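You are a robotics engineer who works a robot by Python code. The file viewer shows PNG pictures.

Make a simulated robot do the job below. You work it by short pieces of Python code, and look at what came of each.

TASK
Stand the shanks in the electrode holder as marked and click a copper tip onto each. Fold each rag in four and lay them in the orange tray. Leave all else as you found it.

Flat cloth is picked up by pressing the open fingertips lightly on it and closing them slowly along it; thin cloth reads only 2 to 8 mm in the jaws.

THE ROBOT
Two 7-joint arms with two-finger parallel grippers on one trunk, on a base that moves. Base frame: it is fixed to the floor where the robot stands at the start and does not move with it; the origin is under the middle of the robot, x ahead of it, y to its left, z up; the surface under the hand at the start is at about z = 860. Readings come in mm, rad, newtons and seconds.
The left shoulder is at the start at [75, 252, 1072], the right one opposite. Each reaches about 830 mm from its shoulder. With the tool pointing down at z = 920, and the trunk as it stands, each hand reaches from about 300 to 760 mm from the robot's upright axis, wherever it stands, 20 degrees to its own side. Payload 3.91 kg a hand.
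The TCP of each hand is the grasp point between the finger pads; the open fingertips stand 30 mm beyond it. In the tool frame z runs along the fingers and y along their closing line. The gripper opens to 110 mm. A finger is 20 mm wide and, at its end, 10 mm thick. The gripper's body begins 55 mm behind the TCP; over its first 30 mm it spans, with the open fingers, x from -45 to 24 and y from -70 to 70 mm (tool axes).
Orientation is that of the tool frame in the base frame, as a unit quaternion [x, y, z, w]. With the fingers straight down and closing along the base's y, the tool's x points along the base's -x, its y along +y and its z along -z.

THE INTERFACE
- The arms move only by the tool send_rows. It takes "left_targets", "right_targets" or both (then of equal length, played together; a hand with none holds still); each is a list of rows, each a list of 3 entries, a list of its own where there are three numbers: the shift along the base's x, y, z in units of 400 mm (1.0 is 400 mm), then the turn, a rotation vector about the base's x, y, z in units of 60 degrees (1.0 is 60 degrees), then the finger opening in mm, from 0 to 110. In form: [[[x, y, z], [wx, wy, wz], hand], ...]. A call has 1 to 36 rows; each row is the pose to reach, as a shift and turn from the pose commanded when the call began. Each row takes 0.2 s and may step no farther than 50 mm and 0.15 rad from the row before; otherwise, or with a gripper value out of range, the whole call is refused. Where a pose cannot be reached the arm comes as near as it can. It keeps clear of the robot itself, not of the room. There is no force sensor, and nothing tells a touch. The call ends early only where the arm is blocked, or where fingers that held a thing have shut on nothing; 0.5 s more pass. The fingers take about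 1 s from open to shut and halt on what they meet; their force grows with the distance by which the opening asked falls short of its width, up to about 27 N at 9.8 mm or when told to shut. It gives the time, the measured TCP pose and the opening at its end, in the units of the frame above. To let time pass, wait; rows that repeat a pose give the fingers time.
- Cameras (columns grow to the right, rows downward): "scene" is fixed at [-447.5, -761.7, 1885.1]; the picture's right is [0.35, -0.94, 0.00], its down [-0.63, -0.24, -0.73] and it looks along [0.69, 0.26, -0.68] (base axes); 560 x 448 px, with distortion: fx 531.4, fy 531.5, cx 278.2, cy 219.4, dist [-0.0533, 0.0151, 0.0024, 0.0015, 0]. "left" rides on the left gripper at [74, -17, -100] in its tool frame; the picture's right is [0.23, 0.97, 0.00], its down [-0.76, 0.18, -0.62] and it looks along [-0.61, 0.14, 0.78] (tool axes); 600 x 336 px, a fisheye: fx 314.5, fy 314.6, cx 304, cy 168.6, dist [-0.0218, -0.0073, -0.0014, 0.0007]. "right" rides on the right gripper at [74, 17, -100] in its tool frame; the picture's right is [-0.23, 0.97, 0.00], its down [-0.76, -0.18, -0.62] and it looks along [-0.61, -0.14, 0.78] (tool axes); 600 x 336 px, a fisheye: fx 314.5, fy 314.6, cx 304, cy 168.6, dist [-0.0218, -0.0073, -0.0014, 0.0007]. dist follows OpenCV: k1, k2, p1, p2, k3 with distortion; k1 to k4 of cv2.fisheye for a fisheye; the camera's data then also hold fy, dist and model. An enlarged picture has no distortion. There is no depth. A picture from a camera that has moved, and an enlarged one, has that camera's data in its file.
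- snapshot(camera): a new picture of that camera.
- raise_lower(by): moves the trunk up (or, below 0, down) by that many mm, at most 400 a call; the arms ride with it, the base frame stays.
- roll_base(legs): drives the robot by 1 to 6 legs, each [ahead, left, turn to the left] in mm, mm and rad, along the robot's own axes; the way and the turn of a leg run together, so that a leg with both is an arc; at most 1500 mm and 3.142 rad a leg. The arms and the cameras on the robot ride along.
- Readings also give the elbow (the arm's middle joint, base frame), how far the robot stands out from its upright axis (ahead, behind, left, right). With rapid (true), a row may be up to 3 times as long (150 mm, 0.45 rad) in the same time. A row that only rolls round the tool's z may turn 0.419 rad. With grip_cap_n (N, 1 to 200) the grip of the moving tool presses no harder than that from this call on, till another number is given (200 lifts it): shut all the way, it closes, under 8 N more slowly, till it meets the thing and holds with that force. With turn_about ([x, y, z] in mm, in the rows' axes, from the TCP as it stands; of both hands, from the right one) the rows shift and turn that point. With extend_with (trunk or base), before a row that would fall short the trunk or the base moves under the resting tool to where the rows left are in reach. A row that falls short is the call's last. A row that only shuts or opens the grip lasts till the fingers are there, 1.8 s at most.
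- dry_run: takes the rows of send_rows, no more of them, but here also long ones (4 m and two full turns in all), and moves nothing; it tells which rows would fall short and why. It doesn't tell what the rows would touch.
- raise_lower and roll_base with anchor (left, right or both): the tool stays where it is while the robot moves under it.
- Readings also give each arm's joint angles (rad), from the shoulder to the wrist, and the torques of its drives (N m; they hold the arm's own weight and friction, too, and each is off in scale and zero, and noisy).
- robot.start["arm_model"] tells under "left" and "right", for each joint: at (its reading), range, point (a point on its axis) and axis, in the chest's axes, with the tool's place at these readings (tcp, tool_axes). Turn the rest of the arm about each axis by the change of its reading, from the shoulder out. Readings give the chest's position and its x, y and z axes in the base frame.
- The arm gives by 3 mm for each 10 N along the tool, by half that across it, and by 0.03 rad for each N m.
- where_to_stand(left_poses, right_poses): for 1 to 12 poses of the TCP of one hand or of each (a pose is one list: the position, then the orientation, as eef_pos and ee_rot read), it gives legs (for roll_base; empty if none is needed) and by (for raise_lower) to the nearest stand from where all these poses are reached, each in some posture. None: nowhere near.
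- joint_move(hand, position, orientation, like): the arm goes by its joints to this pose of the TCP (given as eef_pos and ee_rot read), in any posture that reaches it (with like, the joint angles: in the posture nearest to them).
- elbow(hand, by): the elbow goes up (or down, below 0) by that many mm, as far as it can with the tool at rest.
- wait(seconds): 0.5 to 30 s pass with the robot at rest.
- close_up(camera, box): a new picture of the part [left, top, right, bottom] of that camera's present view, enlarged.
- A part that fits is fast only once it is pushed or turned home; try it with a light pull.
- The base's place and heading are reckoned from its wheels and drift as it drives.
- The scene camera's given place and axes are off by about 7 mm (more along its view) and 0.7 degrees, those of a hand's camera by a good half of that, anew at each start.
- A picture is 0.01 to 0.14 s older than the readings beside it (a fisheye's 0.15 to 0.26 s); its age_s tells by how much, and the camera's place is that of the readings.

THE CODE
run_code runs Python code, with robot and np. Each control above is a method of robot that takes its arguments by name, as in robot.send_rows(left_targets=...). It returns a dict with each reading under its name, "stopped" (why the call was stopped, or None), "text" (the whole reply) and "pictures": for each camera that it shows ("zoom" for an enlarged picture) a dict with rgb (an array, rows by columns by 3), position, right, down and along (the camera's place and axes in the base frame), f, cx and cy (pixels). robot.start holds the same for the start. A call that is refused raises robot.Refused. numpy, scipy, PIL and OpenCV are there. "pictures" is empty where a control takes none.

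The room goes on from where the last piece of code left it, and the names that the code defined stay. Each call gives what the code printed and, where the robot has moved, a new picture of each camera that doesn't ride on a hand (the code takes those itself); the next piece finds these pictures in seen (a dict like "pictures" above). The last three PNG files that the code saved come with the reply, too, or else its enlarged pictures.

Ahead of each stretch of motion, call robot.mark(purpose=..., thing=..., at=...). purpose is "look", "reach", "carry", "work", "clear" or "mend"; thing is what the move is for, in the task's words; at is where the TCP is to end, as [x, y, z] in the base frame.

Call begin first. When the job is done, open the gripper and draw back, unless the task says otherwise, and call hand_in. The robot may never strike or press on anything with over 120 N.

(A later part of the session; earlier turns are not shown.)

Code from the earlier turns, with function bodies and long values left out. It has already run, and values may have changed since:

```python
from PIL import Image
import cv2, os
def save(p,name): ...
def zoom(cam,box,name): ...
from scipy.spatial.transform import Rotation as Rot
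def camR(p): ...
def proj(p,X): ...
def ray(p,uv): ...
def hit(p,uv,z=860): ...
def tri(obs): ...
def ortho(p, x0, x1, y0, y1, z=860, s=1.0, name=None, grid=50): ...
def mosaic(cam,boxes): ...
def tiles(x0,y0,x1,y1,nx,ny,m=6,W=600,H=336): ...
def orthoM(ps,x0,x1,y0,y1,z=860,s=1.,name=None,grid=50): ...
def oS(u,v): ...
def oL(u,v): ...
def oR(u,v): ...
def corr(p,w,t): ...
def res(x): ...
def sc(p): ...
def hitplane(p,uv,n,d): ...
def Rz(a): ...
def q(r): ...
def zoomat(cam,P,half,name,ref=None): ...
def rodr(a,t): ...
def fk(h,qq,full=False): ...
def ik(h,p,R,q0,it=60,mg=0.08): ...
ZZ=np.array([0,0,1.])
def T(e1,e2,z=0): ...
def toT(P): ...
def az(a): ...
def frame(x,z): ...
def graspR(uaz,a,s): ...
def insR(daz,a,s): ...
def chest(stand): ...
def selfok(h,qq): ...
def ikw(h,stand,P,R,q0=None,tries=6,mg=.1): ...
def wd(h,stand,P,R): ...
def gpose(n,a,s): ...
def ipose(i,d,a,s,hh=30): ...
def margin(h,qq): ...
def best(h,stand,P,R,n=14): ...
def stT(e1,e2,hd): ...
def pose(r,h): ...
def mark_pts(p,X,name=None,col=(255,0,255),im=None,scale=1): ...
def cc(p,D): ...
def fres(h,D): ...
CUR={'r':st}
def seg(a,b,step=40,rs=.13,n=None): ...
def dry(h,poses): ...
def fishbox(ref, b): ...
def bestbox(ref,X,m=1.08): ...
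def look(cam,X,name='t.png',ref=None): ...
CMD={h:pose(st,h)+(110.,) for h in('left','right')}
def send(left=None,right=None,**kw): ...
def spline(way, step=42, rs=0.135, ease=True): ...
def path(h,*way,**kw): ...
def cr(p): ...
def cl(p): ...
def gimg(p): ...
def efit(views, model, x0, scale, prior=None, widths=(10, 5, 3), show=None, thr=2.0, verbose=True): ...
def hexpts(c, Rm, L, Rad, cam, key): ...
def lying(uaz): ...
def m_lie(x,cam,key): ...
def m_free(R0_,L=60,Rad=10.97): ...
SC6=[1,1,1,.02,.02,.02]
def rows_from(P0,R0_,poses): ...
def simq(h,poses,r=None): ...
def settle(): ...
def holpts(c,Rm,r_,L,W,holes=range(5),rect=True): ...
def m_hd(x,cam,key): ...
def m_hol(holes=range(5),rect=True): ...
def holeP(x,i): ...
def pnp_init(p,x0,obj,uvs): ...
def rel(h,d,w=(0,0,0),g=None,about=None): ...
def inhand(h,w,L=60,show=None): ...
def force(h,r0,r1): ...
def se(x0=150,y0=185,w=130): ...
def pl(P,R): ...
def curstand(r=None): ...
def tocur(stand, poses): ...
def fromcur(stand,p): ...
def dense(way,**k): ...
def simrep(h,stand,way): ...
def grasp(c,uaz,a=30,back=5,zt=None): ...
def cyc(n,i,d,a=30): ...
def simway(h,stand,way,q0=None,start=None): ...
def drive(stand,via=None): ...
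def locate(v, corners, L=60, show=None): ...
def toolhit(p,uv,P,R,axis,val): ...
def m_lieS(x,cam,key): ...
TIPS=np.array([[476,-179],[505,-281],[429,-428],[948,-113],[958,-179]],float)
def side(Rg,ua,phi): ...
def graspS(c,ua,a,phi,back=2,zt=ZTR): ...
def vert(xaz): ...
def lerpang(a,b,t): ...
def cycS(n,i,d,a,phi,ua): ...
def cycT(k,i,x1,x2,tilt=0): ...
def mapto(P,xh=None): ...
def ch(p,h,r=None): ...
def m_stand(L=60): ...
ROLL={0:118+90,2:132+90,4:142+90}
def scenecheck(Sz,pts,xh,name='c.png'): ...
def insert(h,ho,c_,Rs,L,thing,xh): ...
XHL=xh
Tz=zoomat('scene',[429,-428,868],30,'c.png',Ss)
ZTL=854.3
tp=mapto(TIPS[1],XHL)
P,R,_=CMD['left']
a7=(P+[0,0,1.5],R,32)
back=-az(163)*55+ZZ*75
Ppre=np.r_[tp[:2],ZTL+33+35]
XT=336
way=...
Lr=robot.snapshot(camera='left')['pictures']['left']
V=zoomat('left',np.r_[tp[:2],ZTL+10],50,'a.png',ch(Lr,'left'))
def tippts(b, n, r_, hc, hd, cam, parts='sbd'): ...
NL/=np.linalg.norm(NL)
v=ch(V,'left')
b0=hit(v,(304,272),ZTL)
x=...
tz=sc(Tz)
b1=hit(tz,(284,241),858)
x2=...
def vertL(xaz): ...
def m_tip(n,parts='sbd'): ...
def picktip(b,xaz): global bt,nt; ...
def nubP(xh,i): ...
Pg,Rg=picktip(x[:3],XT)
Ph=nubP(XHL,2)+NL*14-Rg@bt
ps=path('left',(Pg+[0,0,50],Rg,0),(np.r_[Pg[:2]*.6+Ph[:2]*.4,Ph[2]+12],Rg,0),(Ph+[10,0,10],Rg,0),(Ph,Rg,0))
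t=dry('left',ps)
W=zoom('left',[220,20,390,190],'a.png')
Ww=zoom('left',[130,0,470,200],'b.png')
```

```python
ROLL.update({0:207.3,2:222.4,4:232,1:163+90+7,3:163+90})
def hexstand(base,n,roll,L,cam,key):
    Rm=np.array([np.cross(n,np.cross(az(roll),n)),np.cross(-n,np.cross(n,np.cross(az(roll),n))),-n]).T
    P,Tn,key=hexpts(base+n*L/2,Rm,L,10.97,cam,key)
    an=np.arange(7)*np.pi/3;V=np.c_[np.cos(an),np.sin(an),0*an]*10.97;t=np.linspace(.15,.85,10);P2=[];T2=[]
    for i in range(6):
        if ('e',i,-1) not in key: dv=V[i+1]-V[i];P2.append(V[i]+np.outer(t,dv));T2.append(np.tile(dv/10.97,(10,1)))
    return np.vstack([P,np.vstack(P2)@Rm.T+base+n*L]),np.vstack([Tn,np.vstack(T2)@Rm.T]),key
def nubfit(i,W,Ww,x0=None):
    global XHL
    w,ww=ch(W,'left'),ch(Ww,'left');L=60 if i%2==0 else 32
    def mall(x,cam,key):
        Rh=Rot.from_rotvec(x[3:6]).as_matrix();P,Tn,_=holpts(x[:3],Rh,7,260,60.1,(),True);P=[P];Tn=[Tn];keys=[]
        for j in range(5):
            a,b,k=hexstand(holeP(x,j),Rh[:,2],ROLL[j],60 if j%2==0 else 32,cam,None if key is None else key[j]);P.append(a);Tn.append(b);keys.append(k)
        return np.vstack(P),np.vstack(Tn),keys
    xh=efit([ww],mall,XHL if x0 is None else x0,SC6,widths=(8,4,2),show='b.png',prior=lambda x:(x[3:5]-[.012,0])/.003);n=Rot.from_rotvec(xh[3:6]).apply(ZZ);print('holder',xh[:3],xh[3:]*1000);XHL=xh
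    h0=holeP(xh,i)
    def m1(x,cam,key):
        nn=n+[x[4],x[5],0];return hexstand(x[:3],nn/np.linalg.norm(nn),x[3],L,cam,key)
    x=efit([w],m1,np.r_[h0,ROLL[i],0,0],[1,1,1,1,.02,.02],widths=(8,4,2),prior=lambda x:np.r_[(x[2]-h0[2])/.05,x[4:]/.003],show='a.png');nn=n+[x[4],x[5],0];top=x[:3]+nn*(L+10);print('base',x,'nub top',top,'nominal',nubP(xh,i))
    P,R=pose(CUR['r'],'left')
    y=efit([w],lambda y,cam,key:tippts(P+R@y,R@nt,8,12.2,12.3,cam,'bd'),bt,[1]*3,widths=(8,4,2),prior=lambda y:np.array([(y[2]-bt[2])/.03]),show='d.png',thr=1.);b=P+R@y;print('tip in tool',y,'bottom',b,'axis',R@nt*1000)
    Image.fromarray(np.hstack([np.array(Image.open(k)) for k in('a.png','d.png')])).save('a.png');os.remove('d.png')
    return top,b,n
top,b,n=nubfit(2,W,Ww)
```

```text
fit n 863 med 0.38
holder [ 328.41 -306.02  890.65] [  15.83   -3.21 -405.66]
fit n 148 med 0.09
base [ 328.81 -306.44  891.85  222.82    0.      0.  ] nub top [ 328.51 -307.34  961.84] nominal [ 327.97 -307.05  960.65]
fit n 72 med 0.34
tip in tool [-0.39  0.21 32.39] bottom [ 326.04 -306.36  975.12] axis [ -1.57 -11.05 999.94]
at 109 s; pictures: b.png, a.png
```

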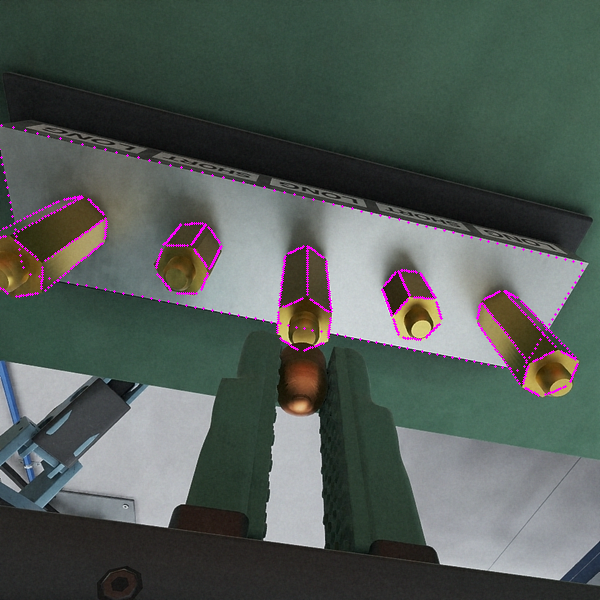

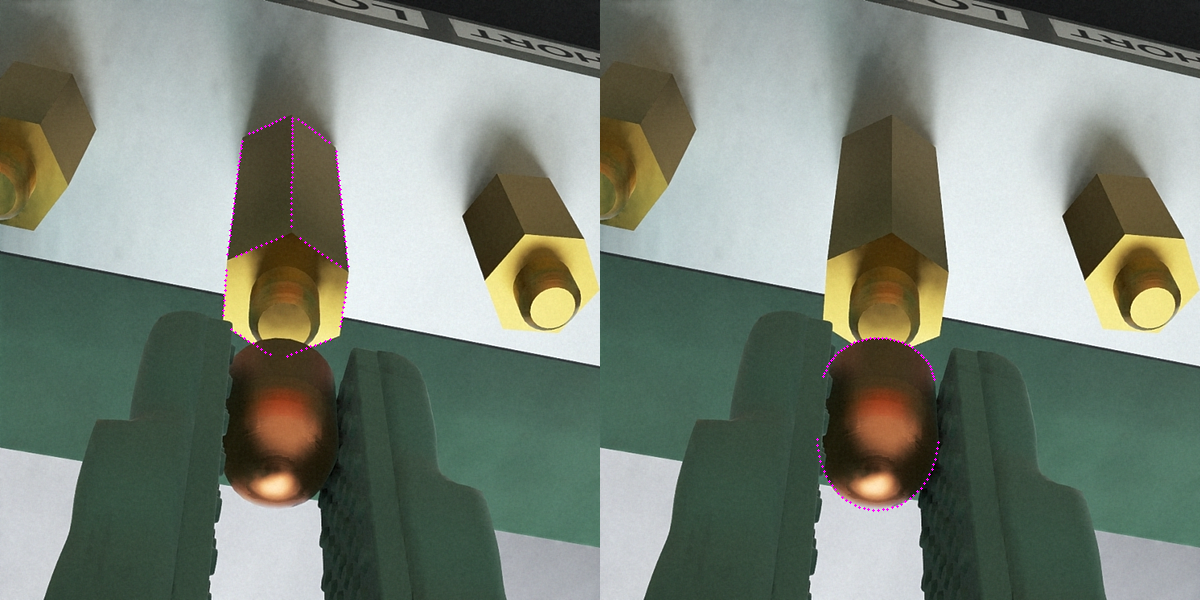

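```python
d=top+n*2-b
a1=rel('left',d);a2=(a1[0]-n*7,a1[1],0)
robot.mark(purpose='work',thing='copper tip',at=(a1[0]-n*12).tolist());r0=CUR['r']
r=send(left=seg(CMD['left'],a1,step=6)+seg(a1,a2,step=2.5));settle();print(force('left',r0,CUR['r']),pose(CUR['r'],'left')[0]-a2[0])
W=zoom('left',[245,60,365,180],'a.png')
```

```text
left at [ 328.7 -307.9  990.2] err [0.1 0.2 0.8] [-0. -0. -0.] open 15.1 q [ 2.54  0.18 -1.72  1.69 -1.16  1.46  2.21] elbow [583.0, -137.1, 1204.1]
{"left joints allow a turn about the tool's z of": [5.236, -1.047]}
(array([ 0.27,  0.51, -3.73]), array([-1.35, -0.52, -1.16,  0.71, -0.01,  0.11,  0.01])) [0.13 0.24 0.83]
at 111 s; pictures: scene, a.png
```

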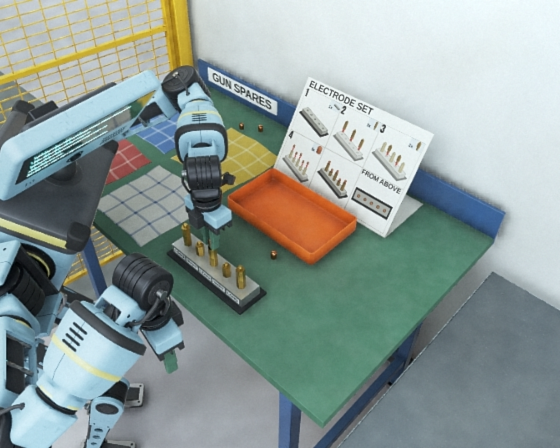

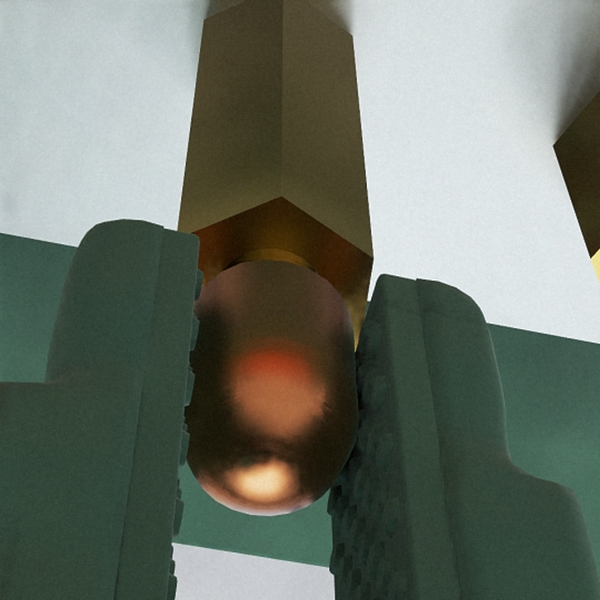

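```python
zhome=a1[0][2]-12
for over in(3,8):
    a3=(a1[0]-n*(12+over),a1[1],0)
    r=send(left=seg(CMD['left'],a3,step=2.5));gap=pose(r,'left')[0][2]-zhome;print('gap',gap,force('left',r0,r)[0])
    if gap<.4:break
W=zoom('left',[245,60,365,180],'a.png');se(175,215,75);
```

```text
left at [ 328.8 -307.7  987.1] err [0.2 0.3 5.7] [-0.01 -0.   -0.  ] open 15.1 q [ 2.54  0.18 -1.73  1.69 -1.17  1.46  2.22] elbow [583.1, -136.9, 1202.0]
{"left joints allow a turn about the tool's z of": [5.236, -1.047]}
gap 2.7301573301633653 [ -1.43  -0.26 -14.94]
left at [ 328.8 -307.7  983.1] err [0.1 0.3 6.7] [-0.01  0.   -0.  ] open 15.1 q [ 2.53  0.18 -1.73  1.7  -1.18  1.45  2.22] elbow [583.0, -137.8, 1200.1]
{"left joints allow a turn about the tool's z of": [5.236, -1.047]}
gap -1.2698426698366347 [ -2.65  -0.93 -17.67]
at 113 s; pictures: scene, a.png, c.png
```

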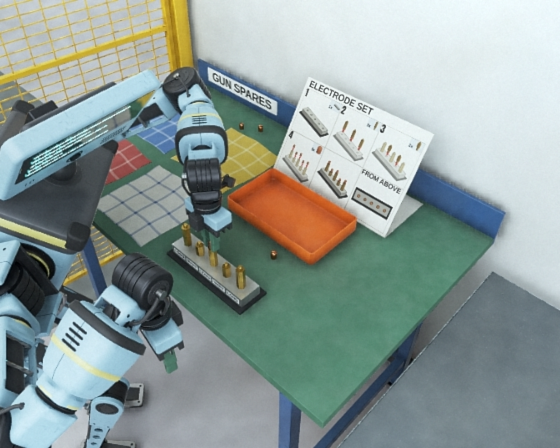

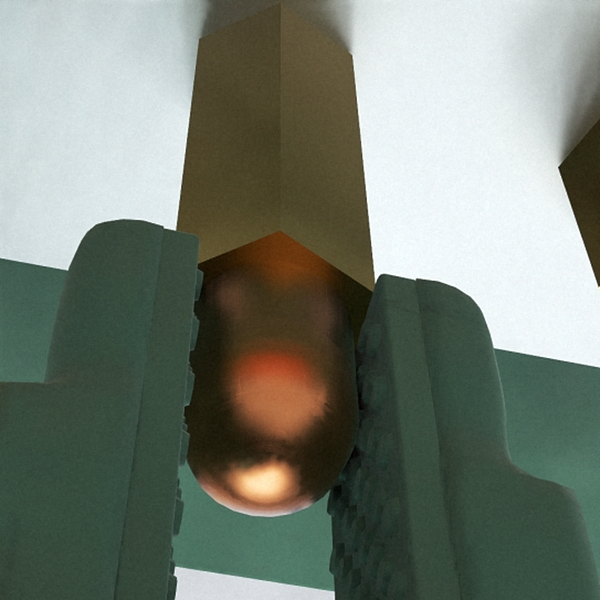

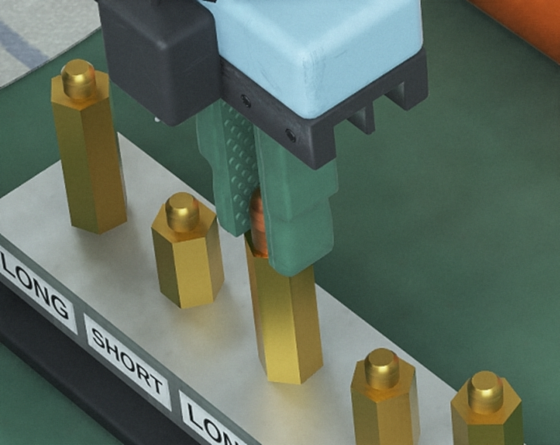

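```python
zs=pose(CUR['r'],'left')[0][2];Wa=W
a4=(np.r_[CMD['left'][0][:2],zs+4],CMD['left'][1],0)
robot.mark(purpose='work',thing='copper tip',at=a4[0].tolist())
r=send(left=seg(CMD['left'],a4,step=5));settle();print(force('left',r0,CUR['r'])[0],pose(CUR['r'],'left')[0][2]-zs)
W=zoom('left',[245,60,365,180],'a.png');se(175,215,75);
```

```text
left at [ 328.9 -308.   986.6] err [ 0.2 -0.  -0.5] [-0. -0. -0.] open 15.1 q [ 2.53  0.18 -1.73  1.69 -1.17  1.46  2.22] elbow [582.9, -138.1, 1201.9]
{"left joints allow a turn about the tool's z of": [5.236, -1.047]}
[-0.25  0.2   1.56] 3.1000000000000227
at 114 s; pictures: scene, a.png, c.png
```

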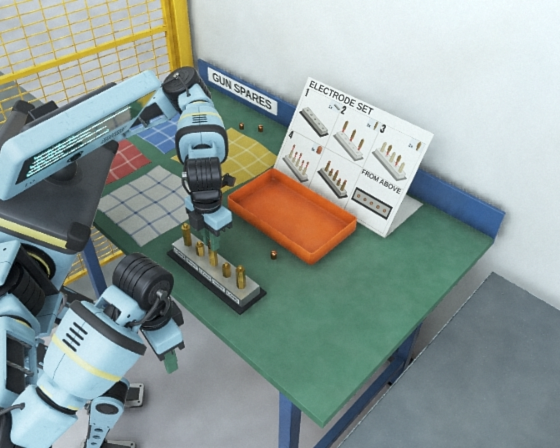

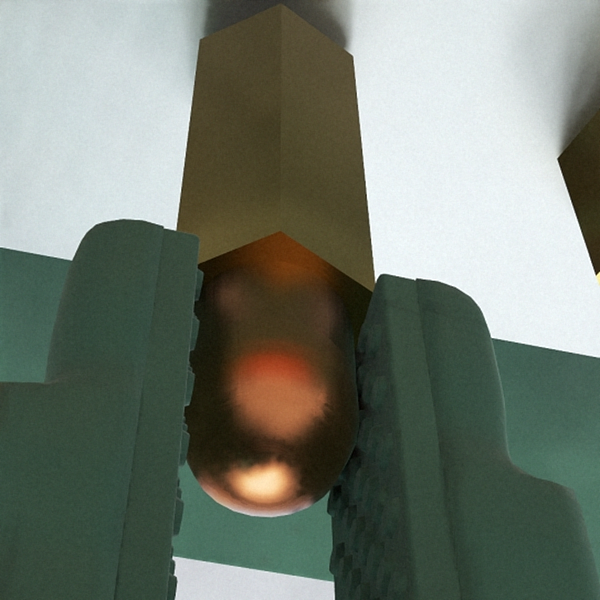

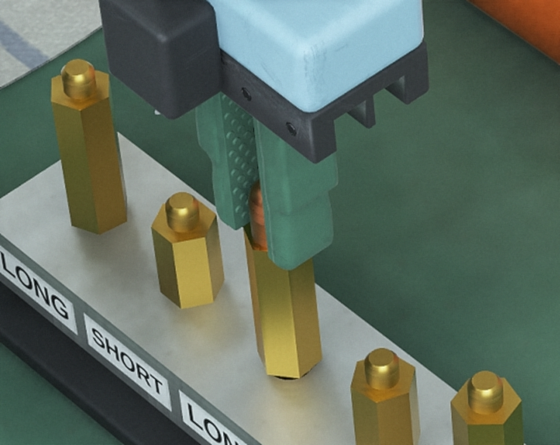

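```python
def release_to(zs,way,thing='copper tip',goal=None):
    P,R,_=CMD['left'];a5=(np.r_[P[:2],zs-.3],R,0);a6=(a5[0],R,30)
    ps=spline([a6,(a5[0]+[0,0,32],R,32)]+way);t=dry('left',[a5,a6]+ps);print(len(ps),t);assert t.startswith('every')
    robot.mark(purpose='clear',thing=thing,at=(a5[0]+[0,0,32]).tolist())
    send(left=[a5,a6])
    robot.mark(purpose='reach',thing=goal[0],at=list(map(float,goal[1])))
    send(left=ps);settle()
def findtip(guess):
    Lr=robot.snapshot(camera='left')['pictures']['left'];save(Lr,'l.png')
    V=zoomat('left',guess+[0,0,10],50,'t.png',ch(Lr,'left'));v=ch(V,'left');im=cv2.GaussianBlur(v['rgb'],(7,7),0).astype(int)
    m=((im[...,0]>im[...,1]-2)&(im[...,0]>im[...,2]+8)).astype(np.uint8);m=cv2.morphologyEx(m,cv2.MORPH_OPEN,np.ones((7,7)));n_,lab,stt,cen=cv2.connectedComponentsWithStats(m)
    ok=[k for k in range(1,n_) if 12000<stt[k,4]<60000 and stt[k,2]<260];k=min(ok,key=lambda k:np.linalg.norm(cen[k]-[300,300]))
    b0=hit(v,cen[k],ZTL+11)-[0,0,11]
    x=efit([v],m_tip(NL),b0,[1]*3,widths=(16,8,4,3),show='a.png',thr=.8);print('tip',x,'guess',guess);return x
tp=mapto(TIPS[2],XHL);tp[2]=ZTL;Ppre=tp+NL*67
release_to(zs,[(np.r_[tp[:2]*.7+CMD['left'][0][:2]*.3,1010],vertL(XT),36),(Ppre+[0,0,30],vertL(XT),38),(Ppre,vertL(XT),38)],goal=('copper tip',tp+NL*32.5))
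x=findtip(tp);se(165,205,120);
```

```text
7 every row is in reach
left at [ 328.8 -308.3  982.5] err [ 0.1 -0.3 -0.3] [-0. -0. -0.] open 30.2 q [ 2.53  0.18 -1.73  1.7  -1.17  1.45  2.22] elbow [582.9, -138.1, 1199.9]
{"left joints allow a turn about the tool's z of": [5.236, -1.047]}
left at [ 434.7 -424.5  920.8] err [ 0.6 -0.2 -0.5] [ 0.  0. -0.] open 39.2 q [ 2.34  0.16 -1.82  1.2  -1.28  1.47  1.75] elbow [584.0, -159.0, 1138.0]
{"left joints allow a turn about the tool's z of": [4.712, -1.222]}
fit n 108 med 0.33
tip [ 432.26 -424.38  854.49] guess [ 434.27 -423.45  854.3 ]
at 118 s; pictures: scene, t.png, a.png, c.png
```

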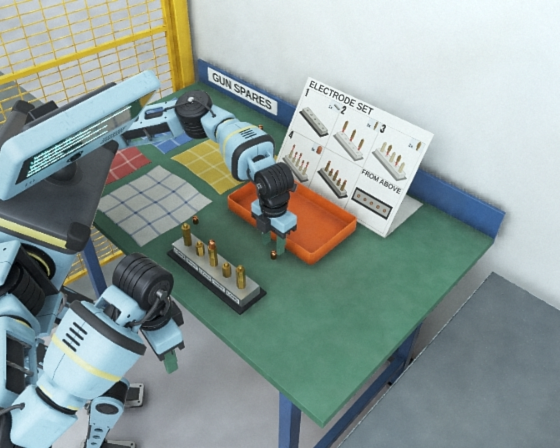

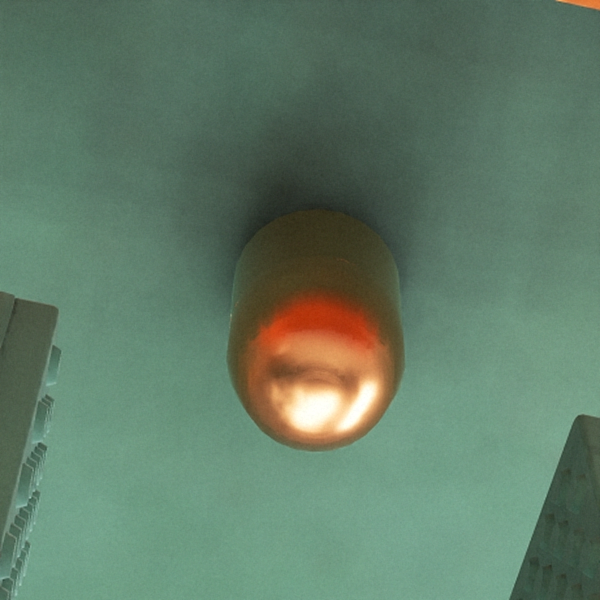

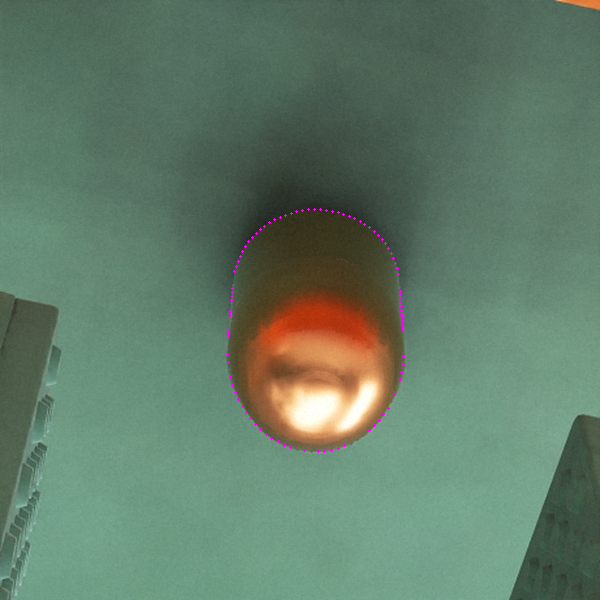

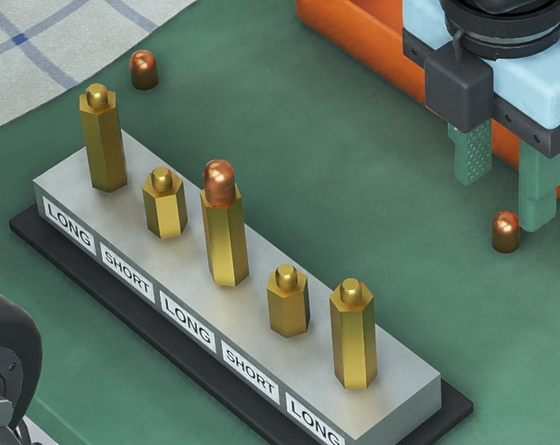

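```python
def carrytip(i,via,xaz):
    Rg=CMD['left'][1];Pg=CMD['left'][0];R2=vertL(xaz)
    assert 13<CUR['r']['left_opening']<17
    Ph=nubP(XHL,i)+NL*15-R2@bt
    ps=path('left',(Pg+[0,0,50],Rg,0),*via,(Ph+[8,0,12],R2,0),(Ph,R2,0));t=dry('left',ps);print(len(ps),t);assert t.startswith('every')
    robot.mark(purpose='carry',thing='copper tip',at=Ph.tolist())
    send(left=ps);settle()
    W=zoom('left',[220,20,390,190],'t.png');Ww=zoom('left',[130,0,470,200],'t.png');os.remove('t.png')
    return nubfit(i,W,Ww)
XHL[2]=891.6
Pg,Rg=picktip(x,XT)
top,b,n=carrytip(4,[(np.r_[Pg[:2]*.6+nubP(XHL,4)[:2]*.4,1015],Rg,0)],XT)
```

```text
left at [ 432.8 -425.   887. ] err [ 0.6 -0.2  0. ] [ 0.  0. -0.] open 14.8 q [ 2.29  0.15 -1.84  1.2  -1.32  1.41  1.76] elbow [583.9, -162.0, 1120.9]
{"left joints allow a turn about the tool's z of": [4.712, -1.222]}
tip in tool [-0.59  0.09 32.52]
7 every row is in reach
left at [ 288.6 -399.1 1007.7] err [-0.5  0.4  0.2] [-0. -0. -0.] open 14.8 q [ 2.49 -0.1  -1.72  1.15 -1.15  1.57  1.98] elbow [497.0, -174.0, 1188.0]
{"left joints allow a turn about the tool's z of": [4.887, -1.047]}
fit n 500 med 0.33
holder [ 328.75 -306.02  892.61] [  11.84   -3.47 -408.21]
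fit n 139 med 0.08
base [ 288.94 -397.74  891.39  232.52    0.     -0.  ] nub top [ 288.56 -398.69  961.39] nominal [ 288.66 -398.55  961.38]
fit n 68 med 0.32
tip in tool [-0.73  0.2  32.52] bottom [ 288.27 -398.49  975.38] axis [ -1.58 -11.04 999.94]
at 121 s; pictures: scene, b.png, a.png
```

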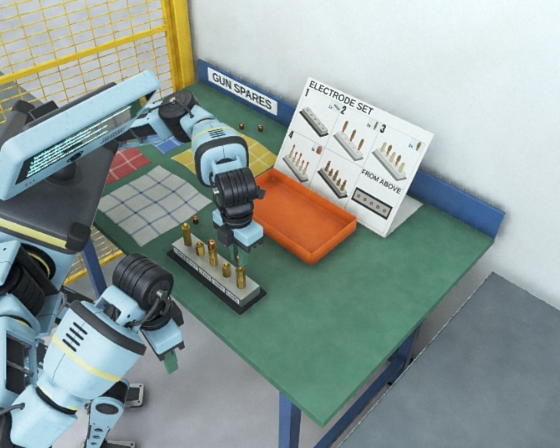

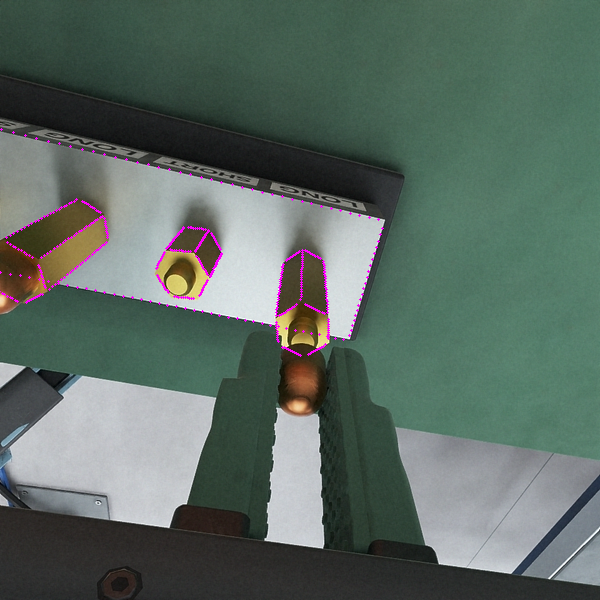

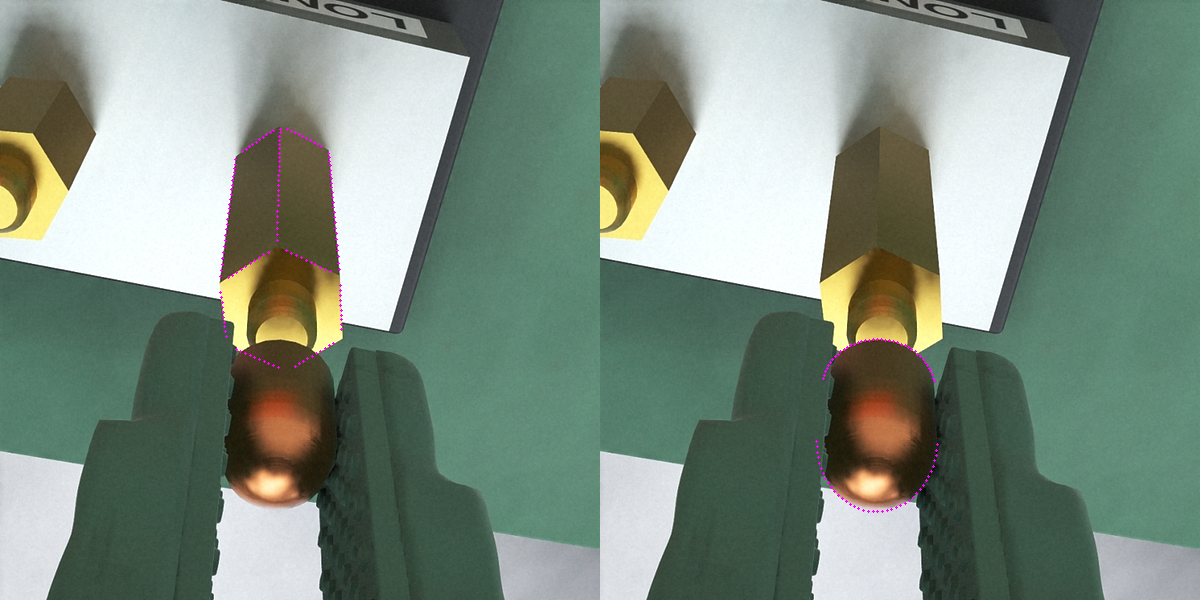

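```python
def clicktip(top,b,n):
    a1=rel('left',top+n*2-b);a2=(a1[0]-ZZ*7,a1[1],0);a3=(a1[0]-ZZ*21,a1[1],0);zhome=a1[0][2]-12
    robot.mark(purpose='work',thing='copper tip',at=(a1[0]-ZZ*12).tolist());r0=CUR['r']
    r=send(left=seg(CMD['left'],a1,step=7)+seg(a1,a2,step=3.5))
    if pose(r,'left')[0][2]-a2[0][2]>2.0: print('not over the nub');return None
    r=send(left=seg(a2,a3,step=3.5));zs=pose(r,'left')[0][2];print('gap',zs-zhome,force('left',r0,r)[0])
    if zs-zhome>.6: print('not home');return None
    A=zoom('left',[245,40,365,180],'t.png')
    a4=(np.r_[a3[0][:2],zs+4],a3[1],0);send(left=seg(a3,a4,step=6.5));settle();print('pull',force('left',r0,CUR['r'])[0],pose(CUR['r'],'left')[0][2]-zs)
    B=zoom('left',[245,40,365,180],'t.png');os.remove('t.png');Image.fromarray(np.hstack([A['rgb'],B['rgb']])).save('a.png');return zs
zs=clicktip(top,b,n);se(185,225,90);
```

```text
left at [ 289.4 -400.   988. ] err [ 0.  -0.3 -0.5] [-0.  0. -0.] open 14.8 q [ 2.47 -0.1  -1.73  1.17 -1.17  1.54  1.99] elbow [499.9, -175.9, 1179.0]
{"left joints allow a turn about the tool's z of": [4.887, -1.047]}
left at [ 289.5 -399.3  982.8] err [0.1 0.4 8.3] [-0.01  0.    0.  ] open 14.8 q [ 2.46 -0.09 -1.74  1.18 -1.18  1.52  2.  ] elbow [502.1, -177.3, 1175.9]
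{"left joints allow a turn about the tool's z of": [5.061, -1.047]}
gap -0.7089987950251952 [ -0.06  -0.17 -17.43]
left at [ 289.8 -399.5  986.6] err [ 0.4  0.2 -0.2] [-0.  0. -0.] open 14.8 q [ 2.46 -0.1  -1.73  1.18 -1.18  1.54  1.99] elbow [500.0, -176.0, 1177.9]
{"left joints allow a turn about the tool's z of": [5.061, -1.047]}
pull [-0.12 -0.69 -0.57] 3.900000000000091
at 125 s; pictures: scene, a.png, c.png
```

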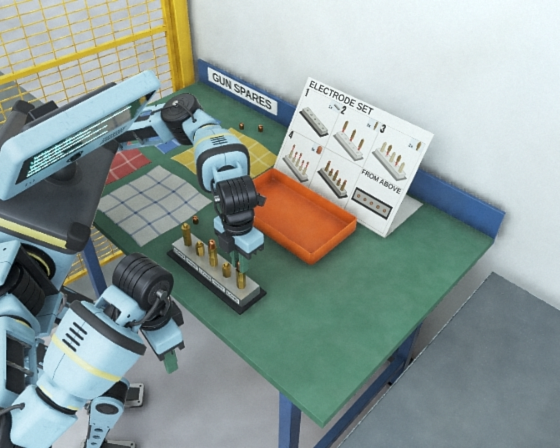

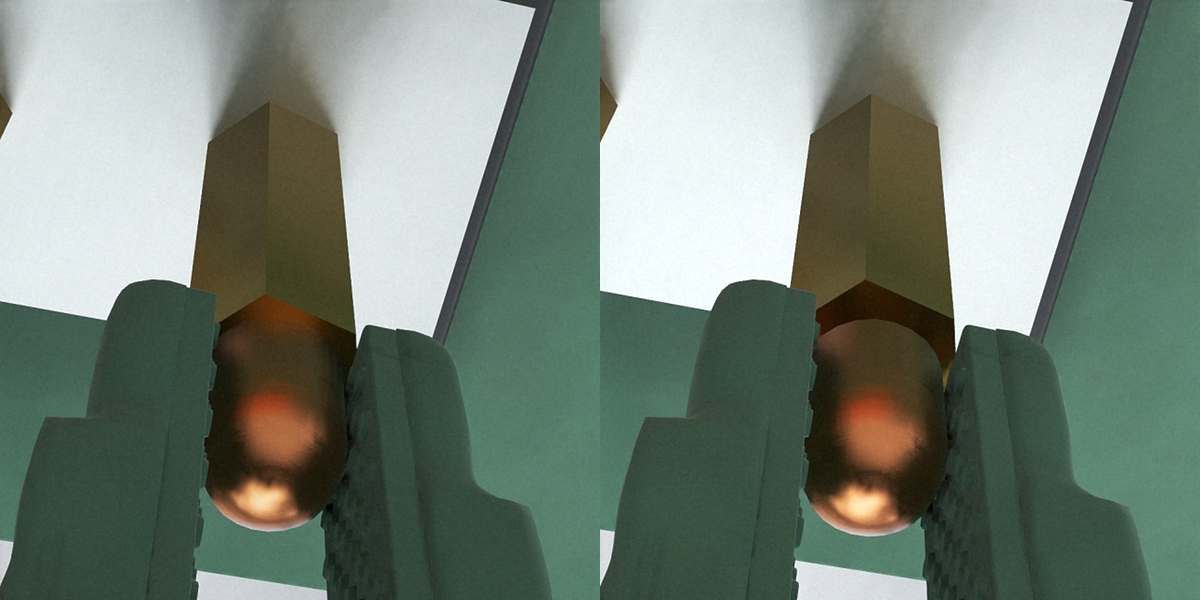

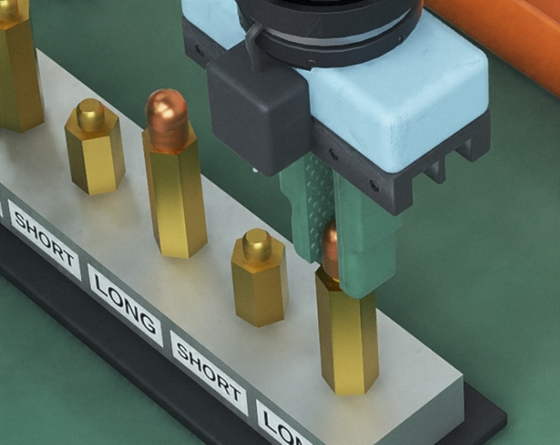

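```python
a=rel('left',[0,0,15])
robot.mark(purpose='mend',thing='copper tip',at=a[0].tolist())
send(left=seg(CMD['left'],a,step=5));settle()
W=zoom('left',[220,20,390,190],'t.png');Ww=zoom('left',[130,0,470,200],'t.png');os.remove('t.png')
top,b,n=nubfit(4,W,Ww);se(185,225,90);
```

```text
left at [ 290.  -399.6 1001.7] err [ 0.6  0.1 -0.1] [-0.  0. -0.] open 14.8 q [ 2.48 -0.1  -1.72  1.16 -1.16  1.56  1.98] elbow [498.0, -174.0, 1185.1]
{"left joints allow a turn about the tool's z of": [4.887, -1.047]}
fit n 504 med 0.37
holder [ 328.43 -306.34  892.15] [   9.12   -2.55 -405.9 ]
fit n 136 med 0.1
base [ 288.87 -398.11  891.21  232.46    0.     -0.  ] nub top [ 288.62 -398.93  961.21] nominal [ 288.65 -398.79  961.21]
fit n 70 med 0.62
tip in tool [-1.15  0.27 32.52] bottom [ 288.75 -399.04  968.99] axis [ -1.16  -9.09 999.96]
at 126 s; pictures: scene, b.png, a.png, c.png
```

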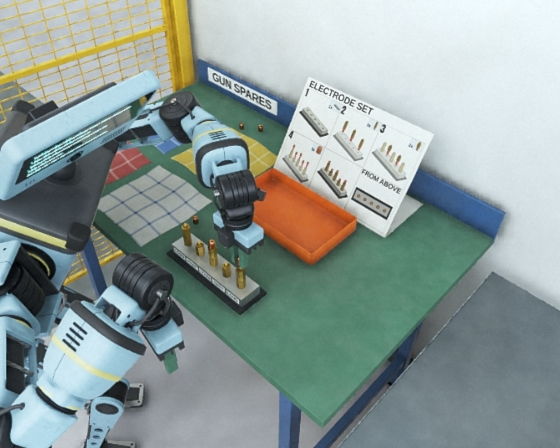

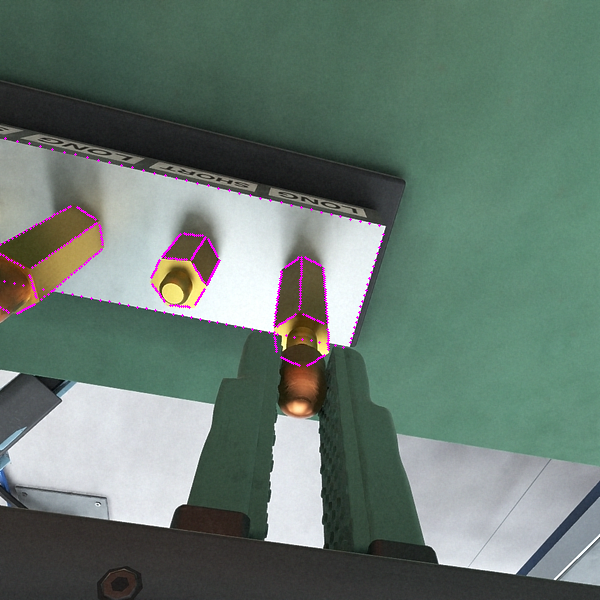

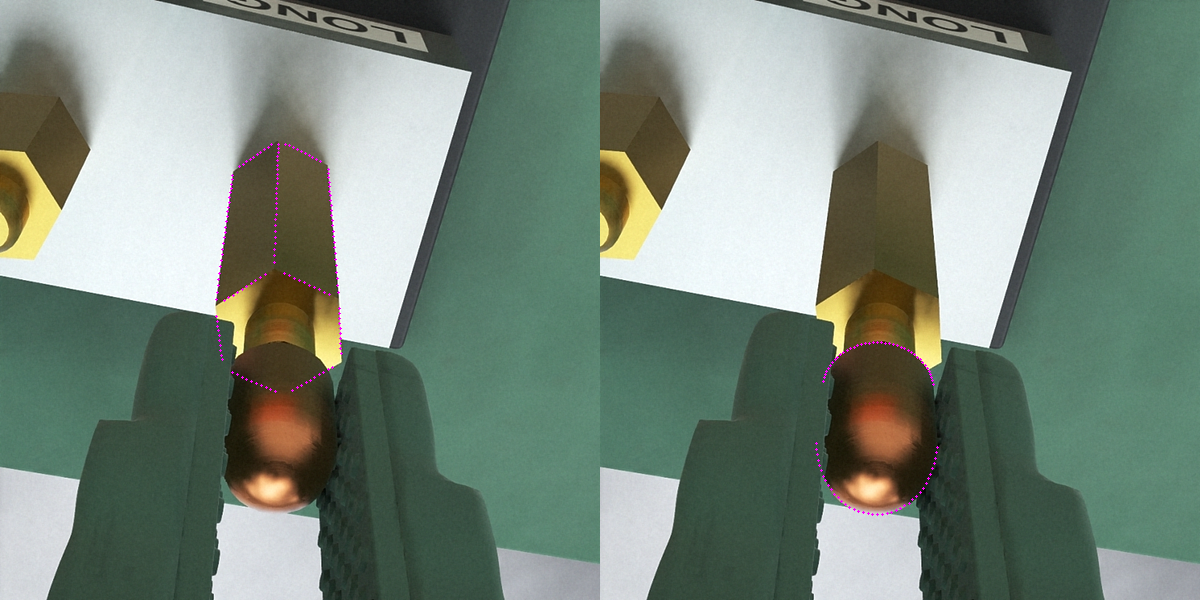

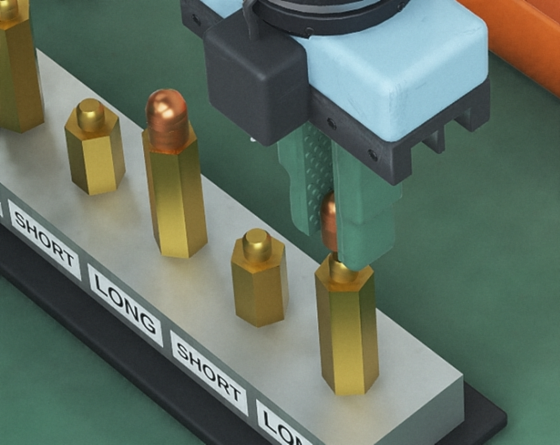

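```python
def clicktip(top,b,n,purpose='work'):
    a1=rel('left',top+n*2-b);a2=(a1[0]-ZZ*7,a1[1],0);a3=(a1[0]-ZZ*21,a1[1],0);zhome=a1[0][2]-12
    robot.mark(purpose=purpose,thing='copper tip',at=(a1[0]-ZZ*12).tolist());r0=CUR['r']
    r=send(left=seg(CMD['left'],a1,step=7)+seg(a1,a2,step=2.5))
    if pose(r,'left')[0][2]-a2[0][2]>2.2: print('not over the nub');return None
    r=send(left=seg(a2,a3,step=2.4));zs=pose(r,'left')[0][2];print('gap',zs-zhome,force('left',r0,r)[0])
    if zs-zhome>.6: print('not home');return None
    A=zoom('left',[245,40,365,180],'t.png')
    a4=(np.r_[a3[0][:2],zs+4],a3[1],0);send(left=seg(a3,a4,step=5));settle();print('pull',force('left',r0,CUR['r'])[0],pose(CUR['r'],'left')[0][2]-zs)
    B=zoom('left',[245,40,365,180],'t.png');os.remove('t.png');Image.fromarray(np.hstack([A['rgb'],B['rgb']])).save('a.png');return zs
P,R=pose(CUR['r'],'left');b=P+R@[-.8,.25,31.9]
zs=clicktip(top,b,n,'mend');se(185,225,90);
```

```text
left at [ 289.4 -399.4  988.3] err [ 0.5  0.1 -0.1] [-0.  0. -0.] open 14.8 q [ 2.46 -0.1  -1.73  1.18 -1.18  1.54  1.99] elbow [500.0, -175.9, 1178.9]
{"left joints allow a turn about the tool's z of": [5.061, -1.047]}
left at [ 289.1 -398.9  982.3] err [0.2 0.6 7.9] [-0.01  0.   -0.  ] open 14.8 q [ 2.46 -0.09 -1.74  1.18 -1.18  1.53  2.  ] elbow [500.8, -176.9, 1176.0]
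{"left joints allow a turn about the tool's z of": [5.061, -1.047]}
gap -1.10629668148556 [ -0.62   0.35 -16.72]
left at [ 289.4 -399.3  985.7] err [ 0.5  0.2 -0.6] [-0.  0. -0.] open 14.8 q [ 2.46 -0.1  -1.73  1.18 -1.18  1.54  2.  ] elbow [501.0, -176.9, 1176.9]
{"left joints allow a turn about the tool's z of": [5.061, -1.047]}
pull [-0.07  0.55  1.39] 3.5
at 130 s; pictures: scene, a.png, c.png
```

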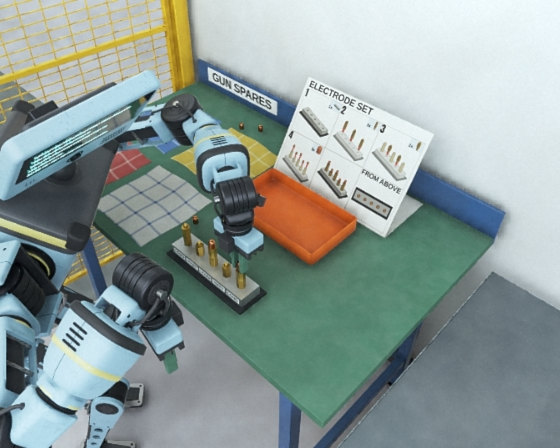

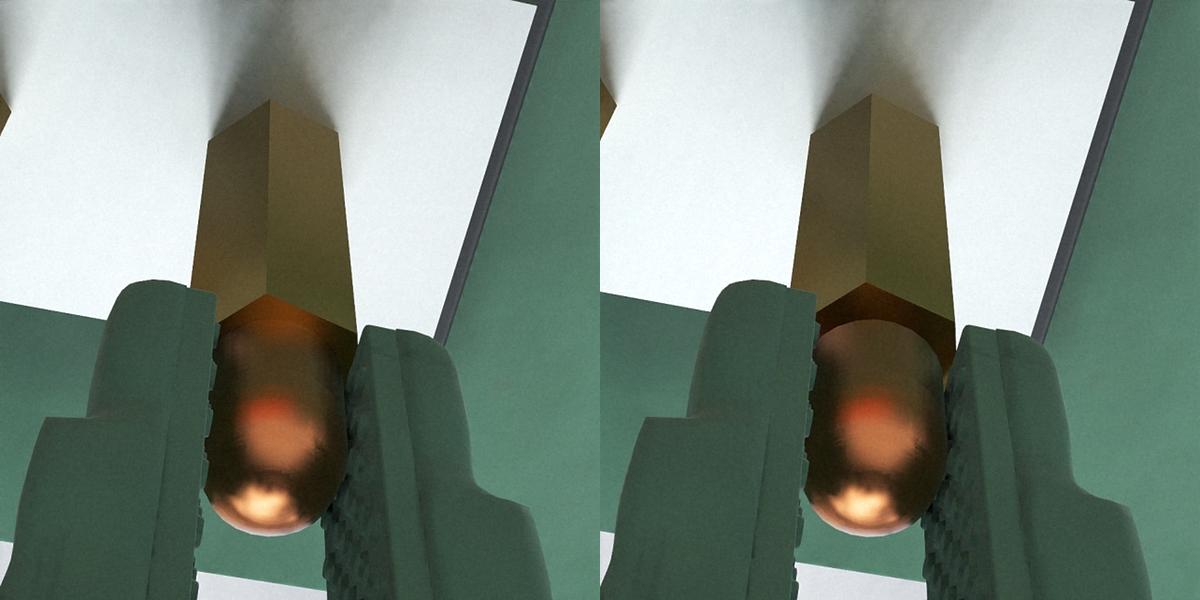

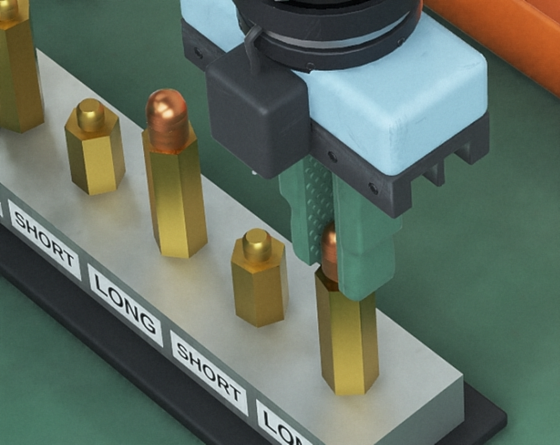

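```python
a=rel('left',[0,0,15])
robot.mark(purpose='mend',thing='copper tip',at=a[0].tolist())
send(left=seg(CMD['left'],a,step=5));settle();r0=CUR['r']
z_home=982.3
robot.mark(purpose='mend',thing='copper tip',at=[a[0][0],a[0][1],z_home])
import io,contextlib
for zc in(z_home+6,z_home+3,z_home,z_home-3,z_home-6,z_home-11):
    a=(np.r_[CMD['left'][0][:2],zc],CMD['left'][1],0)
    with contextlib.redirect_stdout(io.StringIO()): r=send(left=seg(CMD['left'],a,step=3.2))
    P,R=pose(r,'left');print('cmd',round(zc-z_home,1),'gap',round(P[2]-z_home,1),'xy',P[:2]-a[0][:2],force('left',r0,r)[0],r['stopped'])
settle();print(pose(CUR['r'],'left')[0][2]-z_home,force('left',r0,CUR['r'])[0])
A=zoom('left',[245,40,365,180],'a.png');se(185,225,90);
```

```text
left at [ 289.6 -399.3 1001. ] err [ 0.7  0.2 -0.3] [-0.  0. -0.] open 14.8 q [ 2.48 -0.1  -1.72  1.16 -1.17  1.57  1.98] elbow [498.9, -175.1, 1183.9]
{"left joints allow a turn about the tool's z of": [4.887, -1.047]}
cmd 6.0 gap 6.1 xy [0.21 0.19] [ 0.14  0.12 -0.24] None
cmd 3.0 gap 3.0 xy [0.41 0.09] [0.31 0.26 0.71] None
cmd 0.0 gap 0.1 xy [0.41 0.29] [ 0.57  0.41 -0.31] None
cmd -3.0 gap 0.1 xy [0.41 0.39] [ 0.22  0.26 -6.52] None
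cmd -6.0 gap 0.0 xy [0.41 0.49] [ -0.14   0.15 -12.6 ] None
cmd -11.0 gap -0.2 xy [0.41 0.59] [ -0.2    0.3  -22.76] None
-0.1999999999999318 [ -0.16   0.79 -20.41]
at 136 s; pictures: scene, a.png, c.png
```

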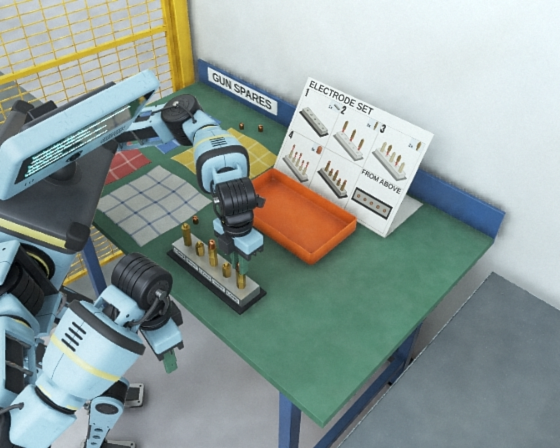

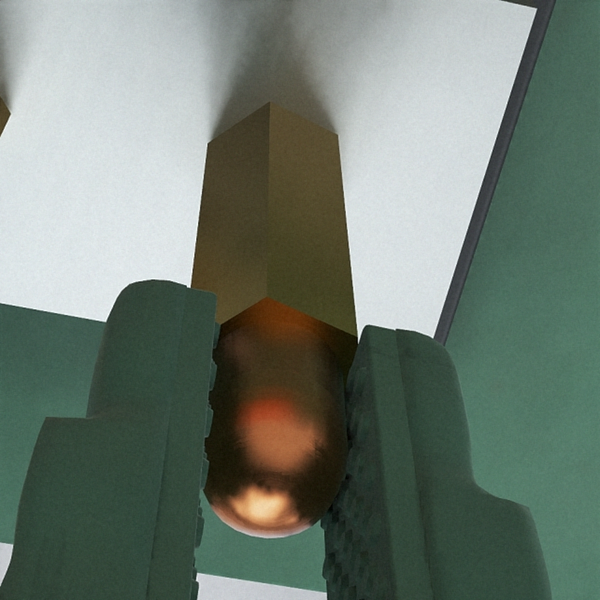

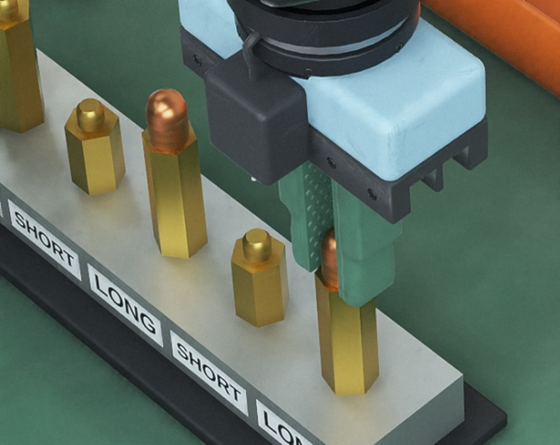

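```python
def pulltest(zs,purpose='work'):
    A=zoom('left',[245,40,365,180],'t.png')
    a4=(np.r_[CMD['left'][0][:2],zs+4],CMD['left'][1],0);robot.mark(purpose=purpose,thing='copper tip',at=a4[0].tolist());send(left=seg(CMD['left'],a4,step=5));settle();print('pull',force('left',r0,CUR['r'])[0],pose(CUR['r'],'left')[0][2]-zs)
    B=zoom('left',[245,40,365,180],'t.png');os.remove('t.png');Image.fromarray(np.hstack([A['rgb'],B['rgb']])).save('a.png')
zs=982.2;pulltest(zs);se(185,225,90);
```

```text
left at [ 289.4 -399.4  986.1] err [ 0.5  0.1 -0.1] [-0.  0. -0.] open 14.8 q [ 2.46 -0.1  -1.73  1.18 -1.18  1.54  2.  ] elbow [501.0, -177.0, 1176.9]
{"left joints allow a turn about the tool's z of": [5.061, -1.047]}
pull [-0.32  0.34  0.43] 4.099999999999909
at 137 s; pictures: scene, a.png, c.png
```

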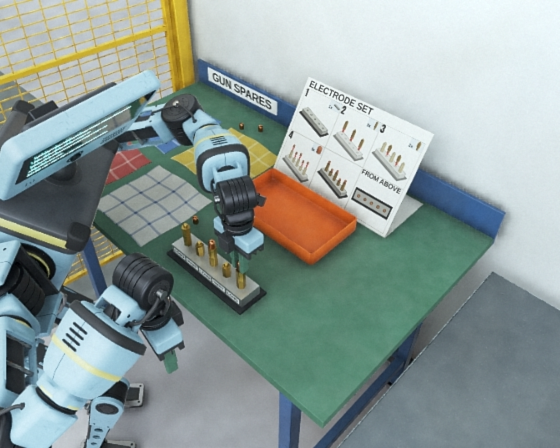

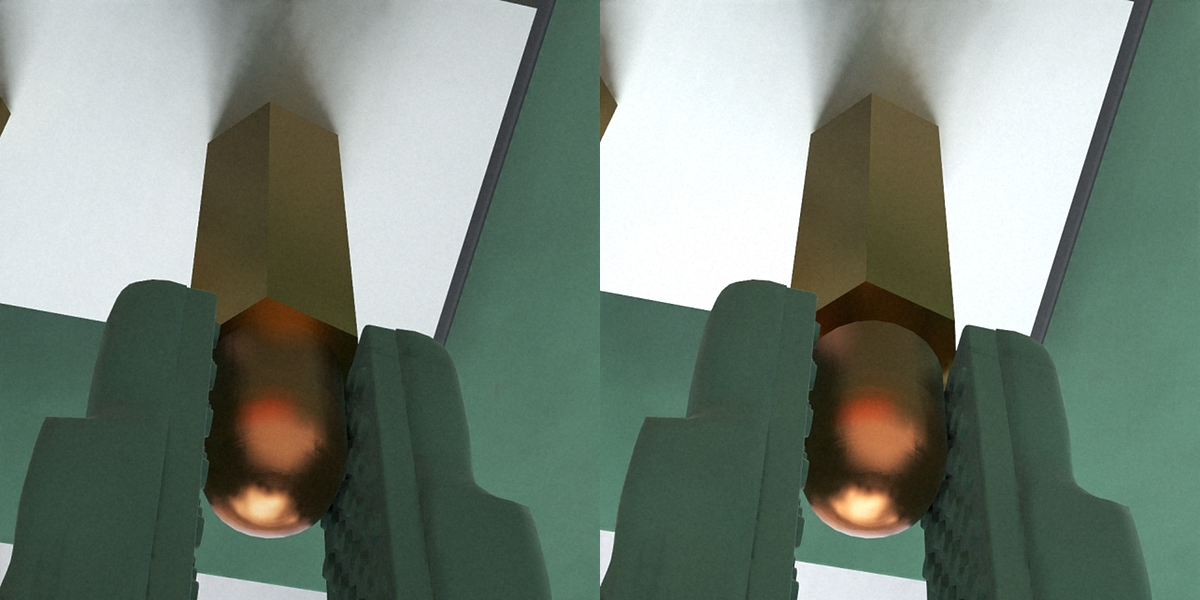

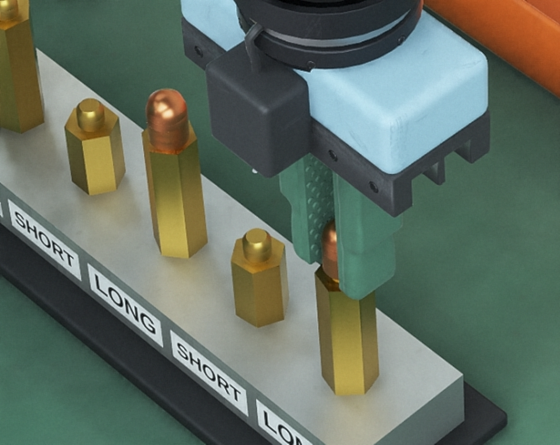

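```python
a=rel('left',[0,0,38])
robot.mark(purpose='mend',thing='copper tip',at=a[0].tolist())
send(left=path('left',a,step=14));settle();r0=CUR['r']
W=zoom('left',[220,20,390,190],'b.png');se(195,225,70)
robot.mark(purpose='mend',thing='copper tip',at=[a[0][0],a[0][1],z_home])
def staged(zl,z_home,step=3.2):
    for zc in zl:
        a=(np.r_[CMD['left'][0][:2],z_home+zc],CMD['left'][1],0)
        ps=seg(CMD['left'],a,step=step) if CMD['left'][0][2]-a[0][2]<16 else path('left',(a[0]+[0,0,8],a[1],0),step=14)+seg((a[0]+[0,0,8],a[1],0),a,step=step)
        with contextlib.redirect_stdout(io.StringIO()): r=send(left=ps)
        P,R=pose(r,'left');print('cmd',zc,'gap',round(P[2]-z_home,1),'xy',P[:2]-a[0][:2],force('left',r0,r)[0],r['stopped'])
staged([5,0],z_home)
```

```text
left at [ 289.1 -398.9 1024.6] err [0.2 0.6 0.4] [-0.  0. -0.] open 14.8 q [ 2.51 -0.11 -1.69  1.13 -1.15  1.61  1.97] elbow [495.2, -172.0, 1194.0]
{"left joints allow a turn about the tool's z of": [4.887, -1.047]}
cmd 5 gap 4.3 xy [0.41 0.19] [-0.8   0.49  1.51] None
cmd 0 gap 0.2 xy [0.21 0.49] [-0.3  -0.07 -0.17] None
at 141 s; pictures: scene, b.png, c.png
```

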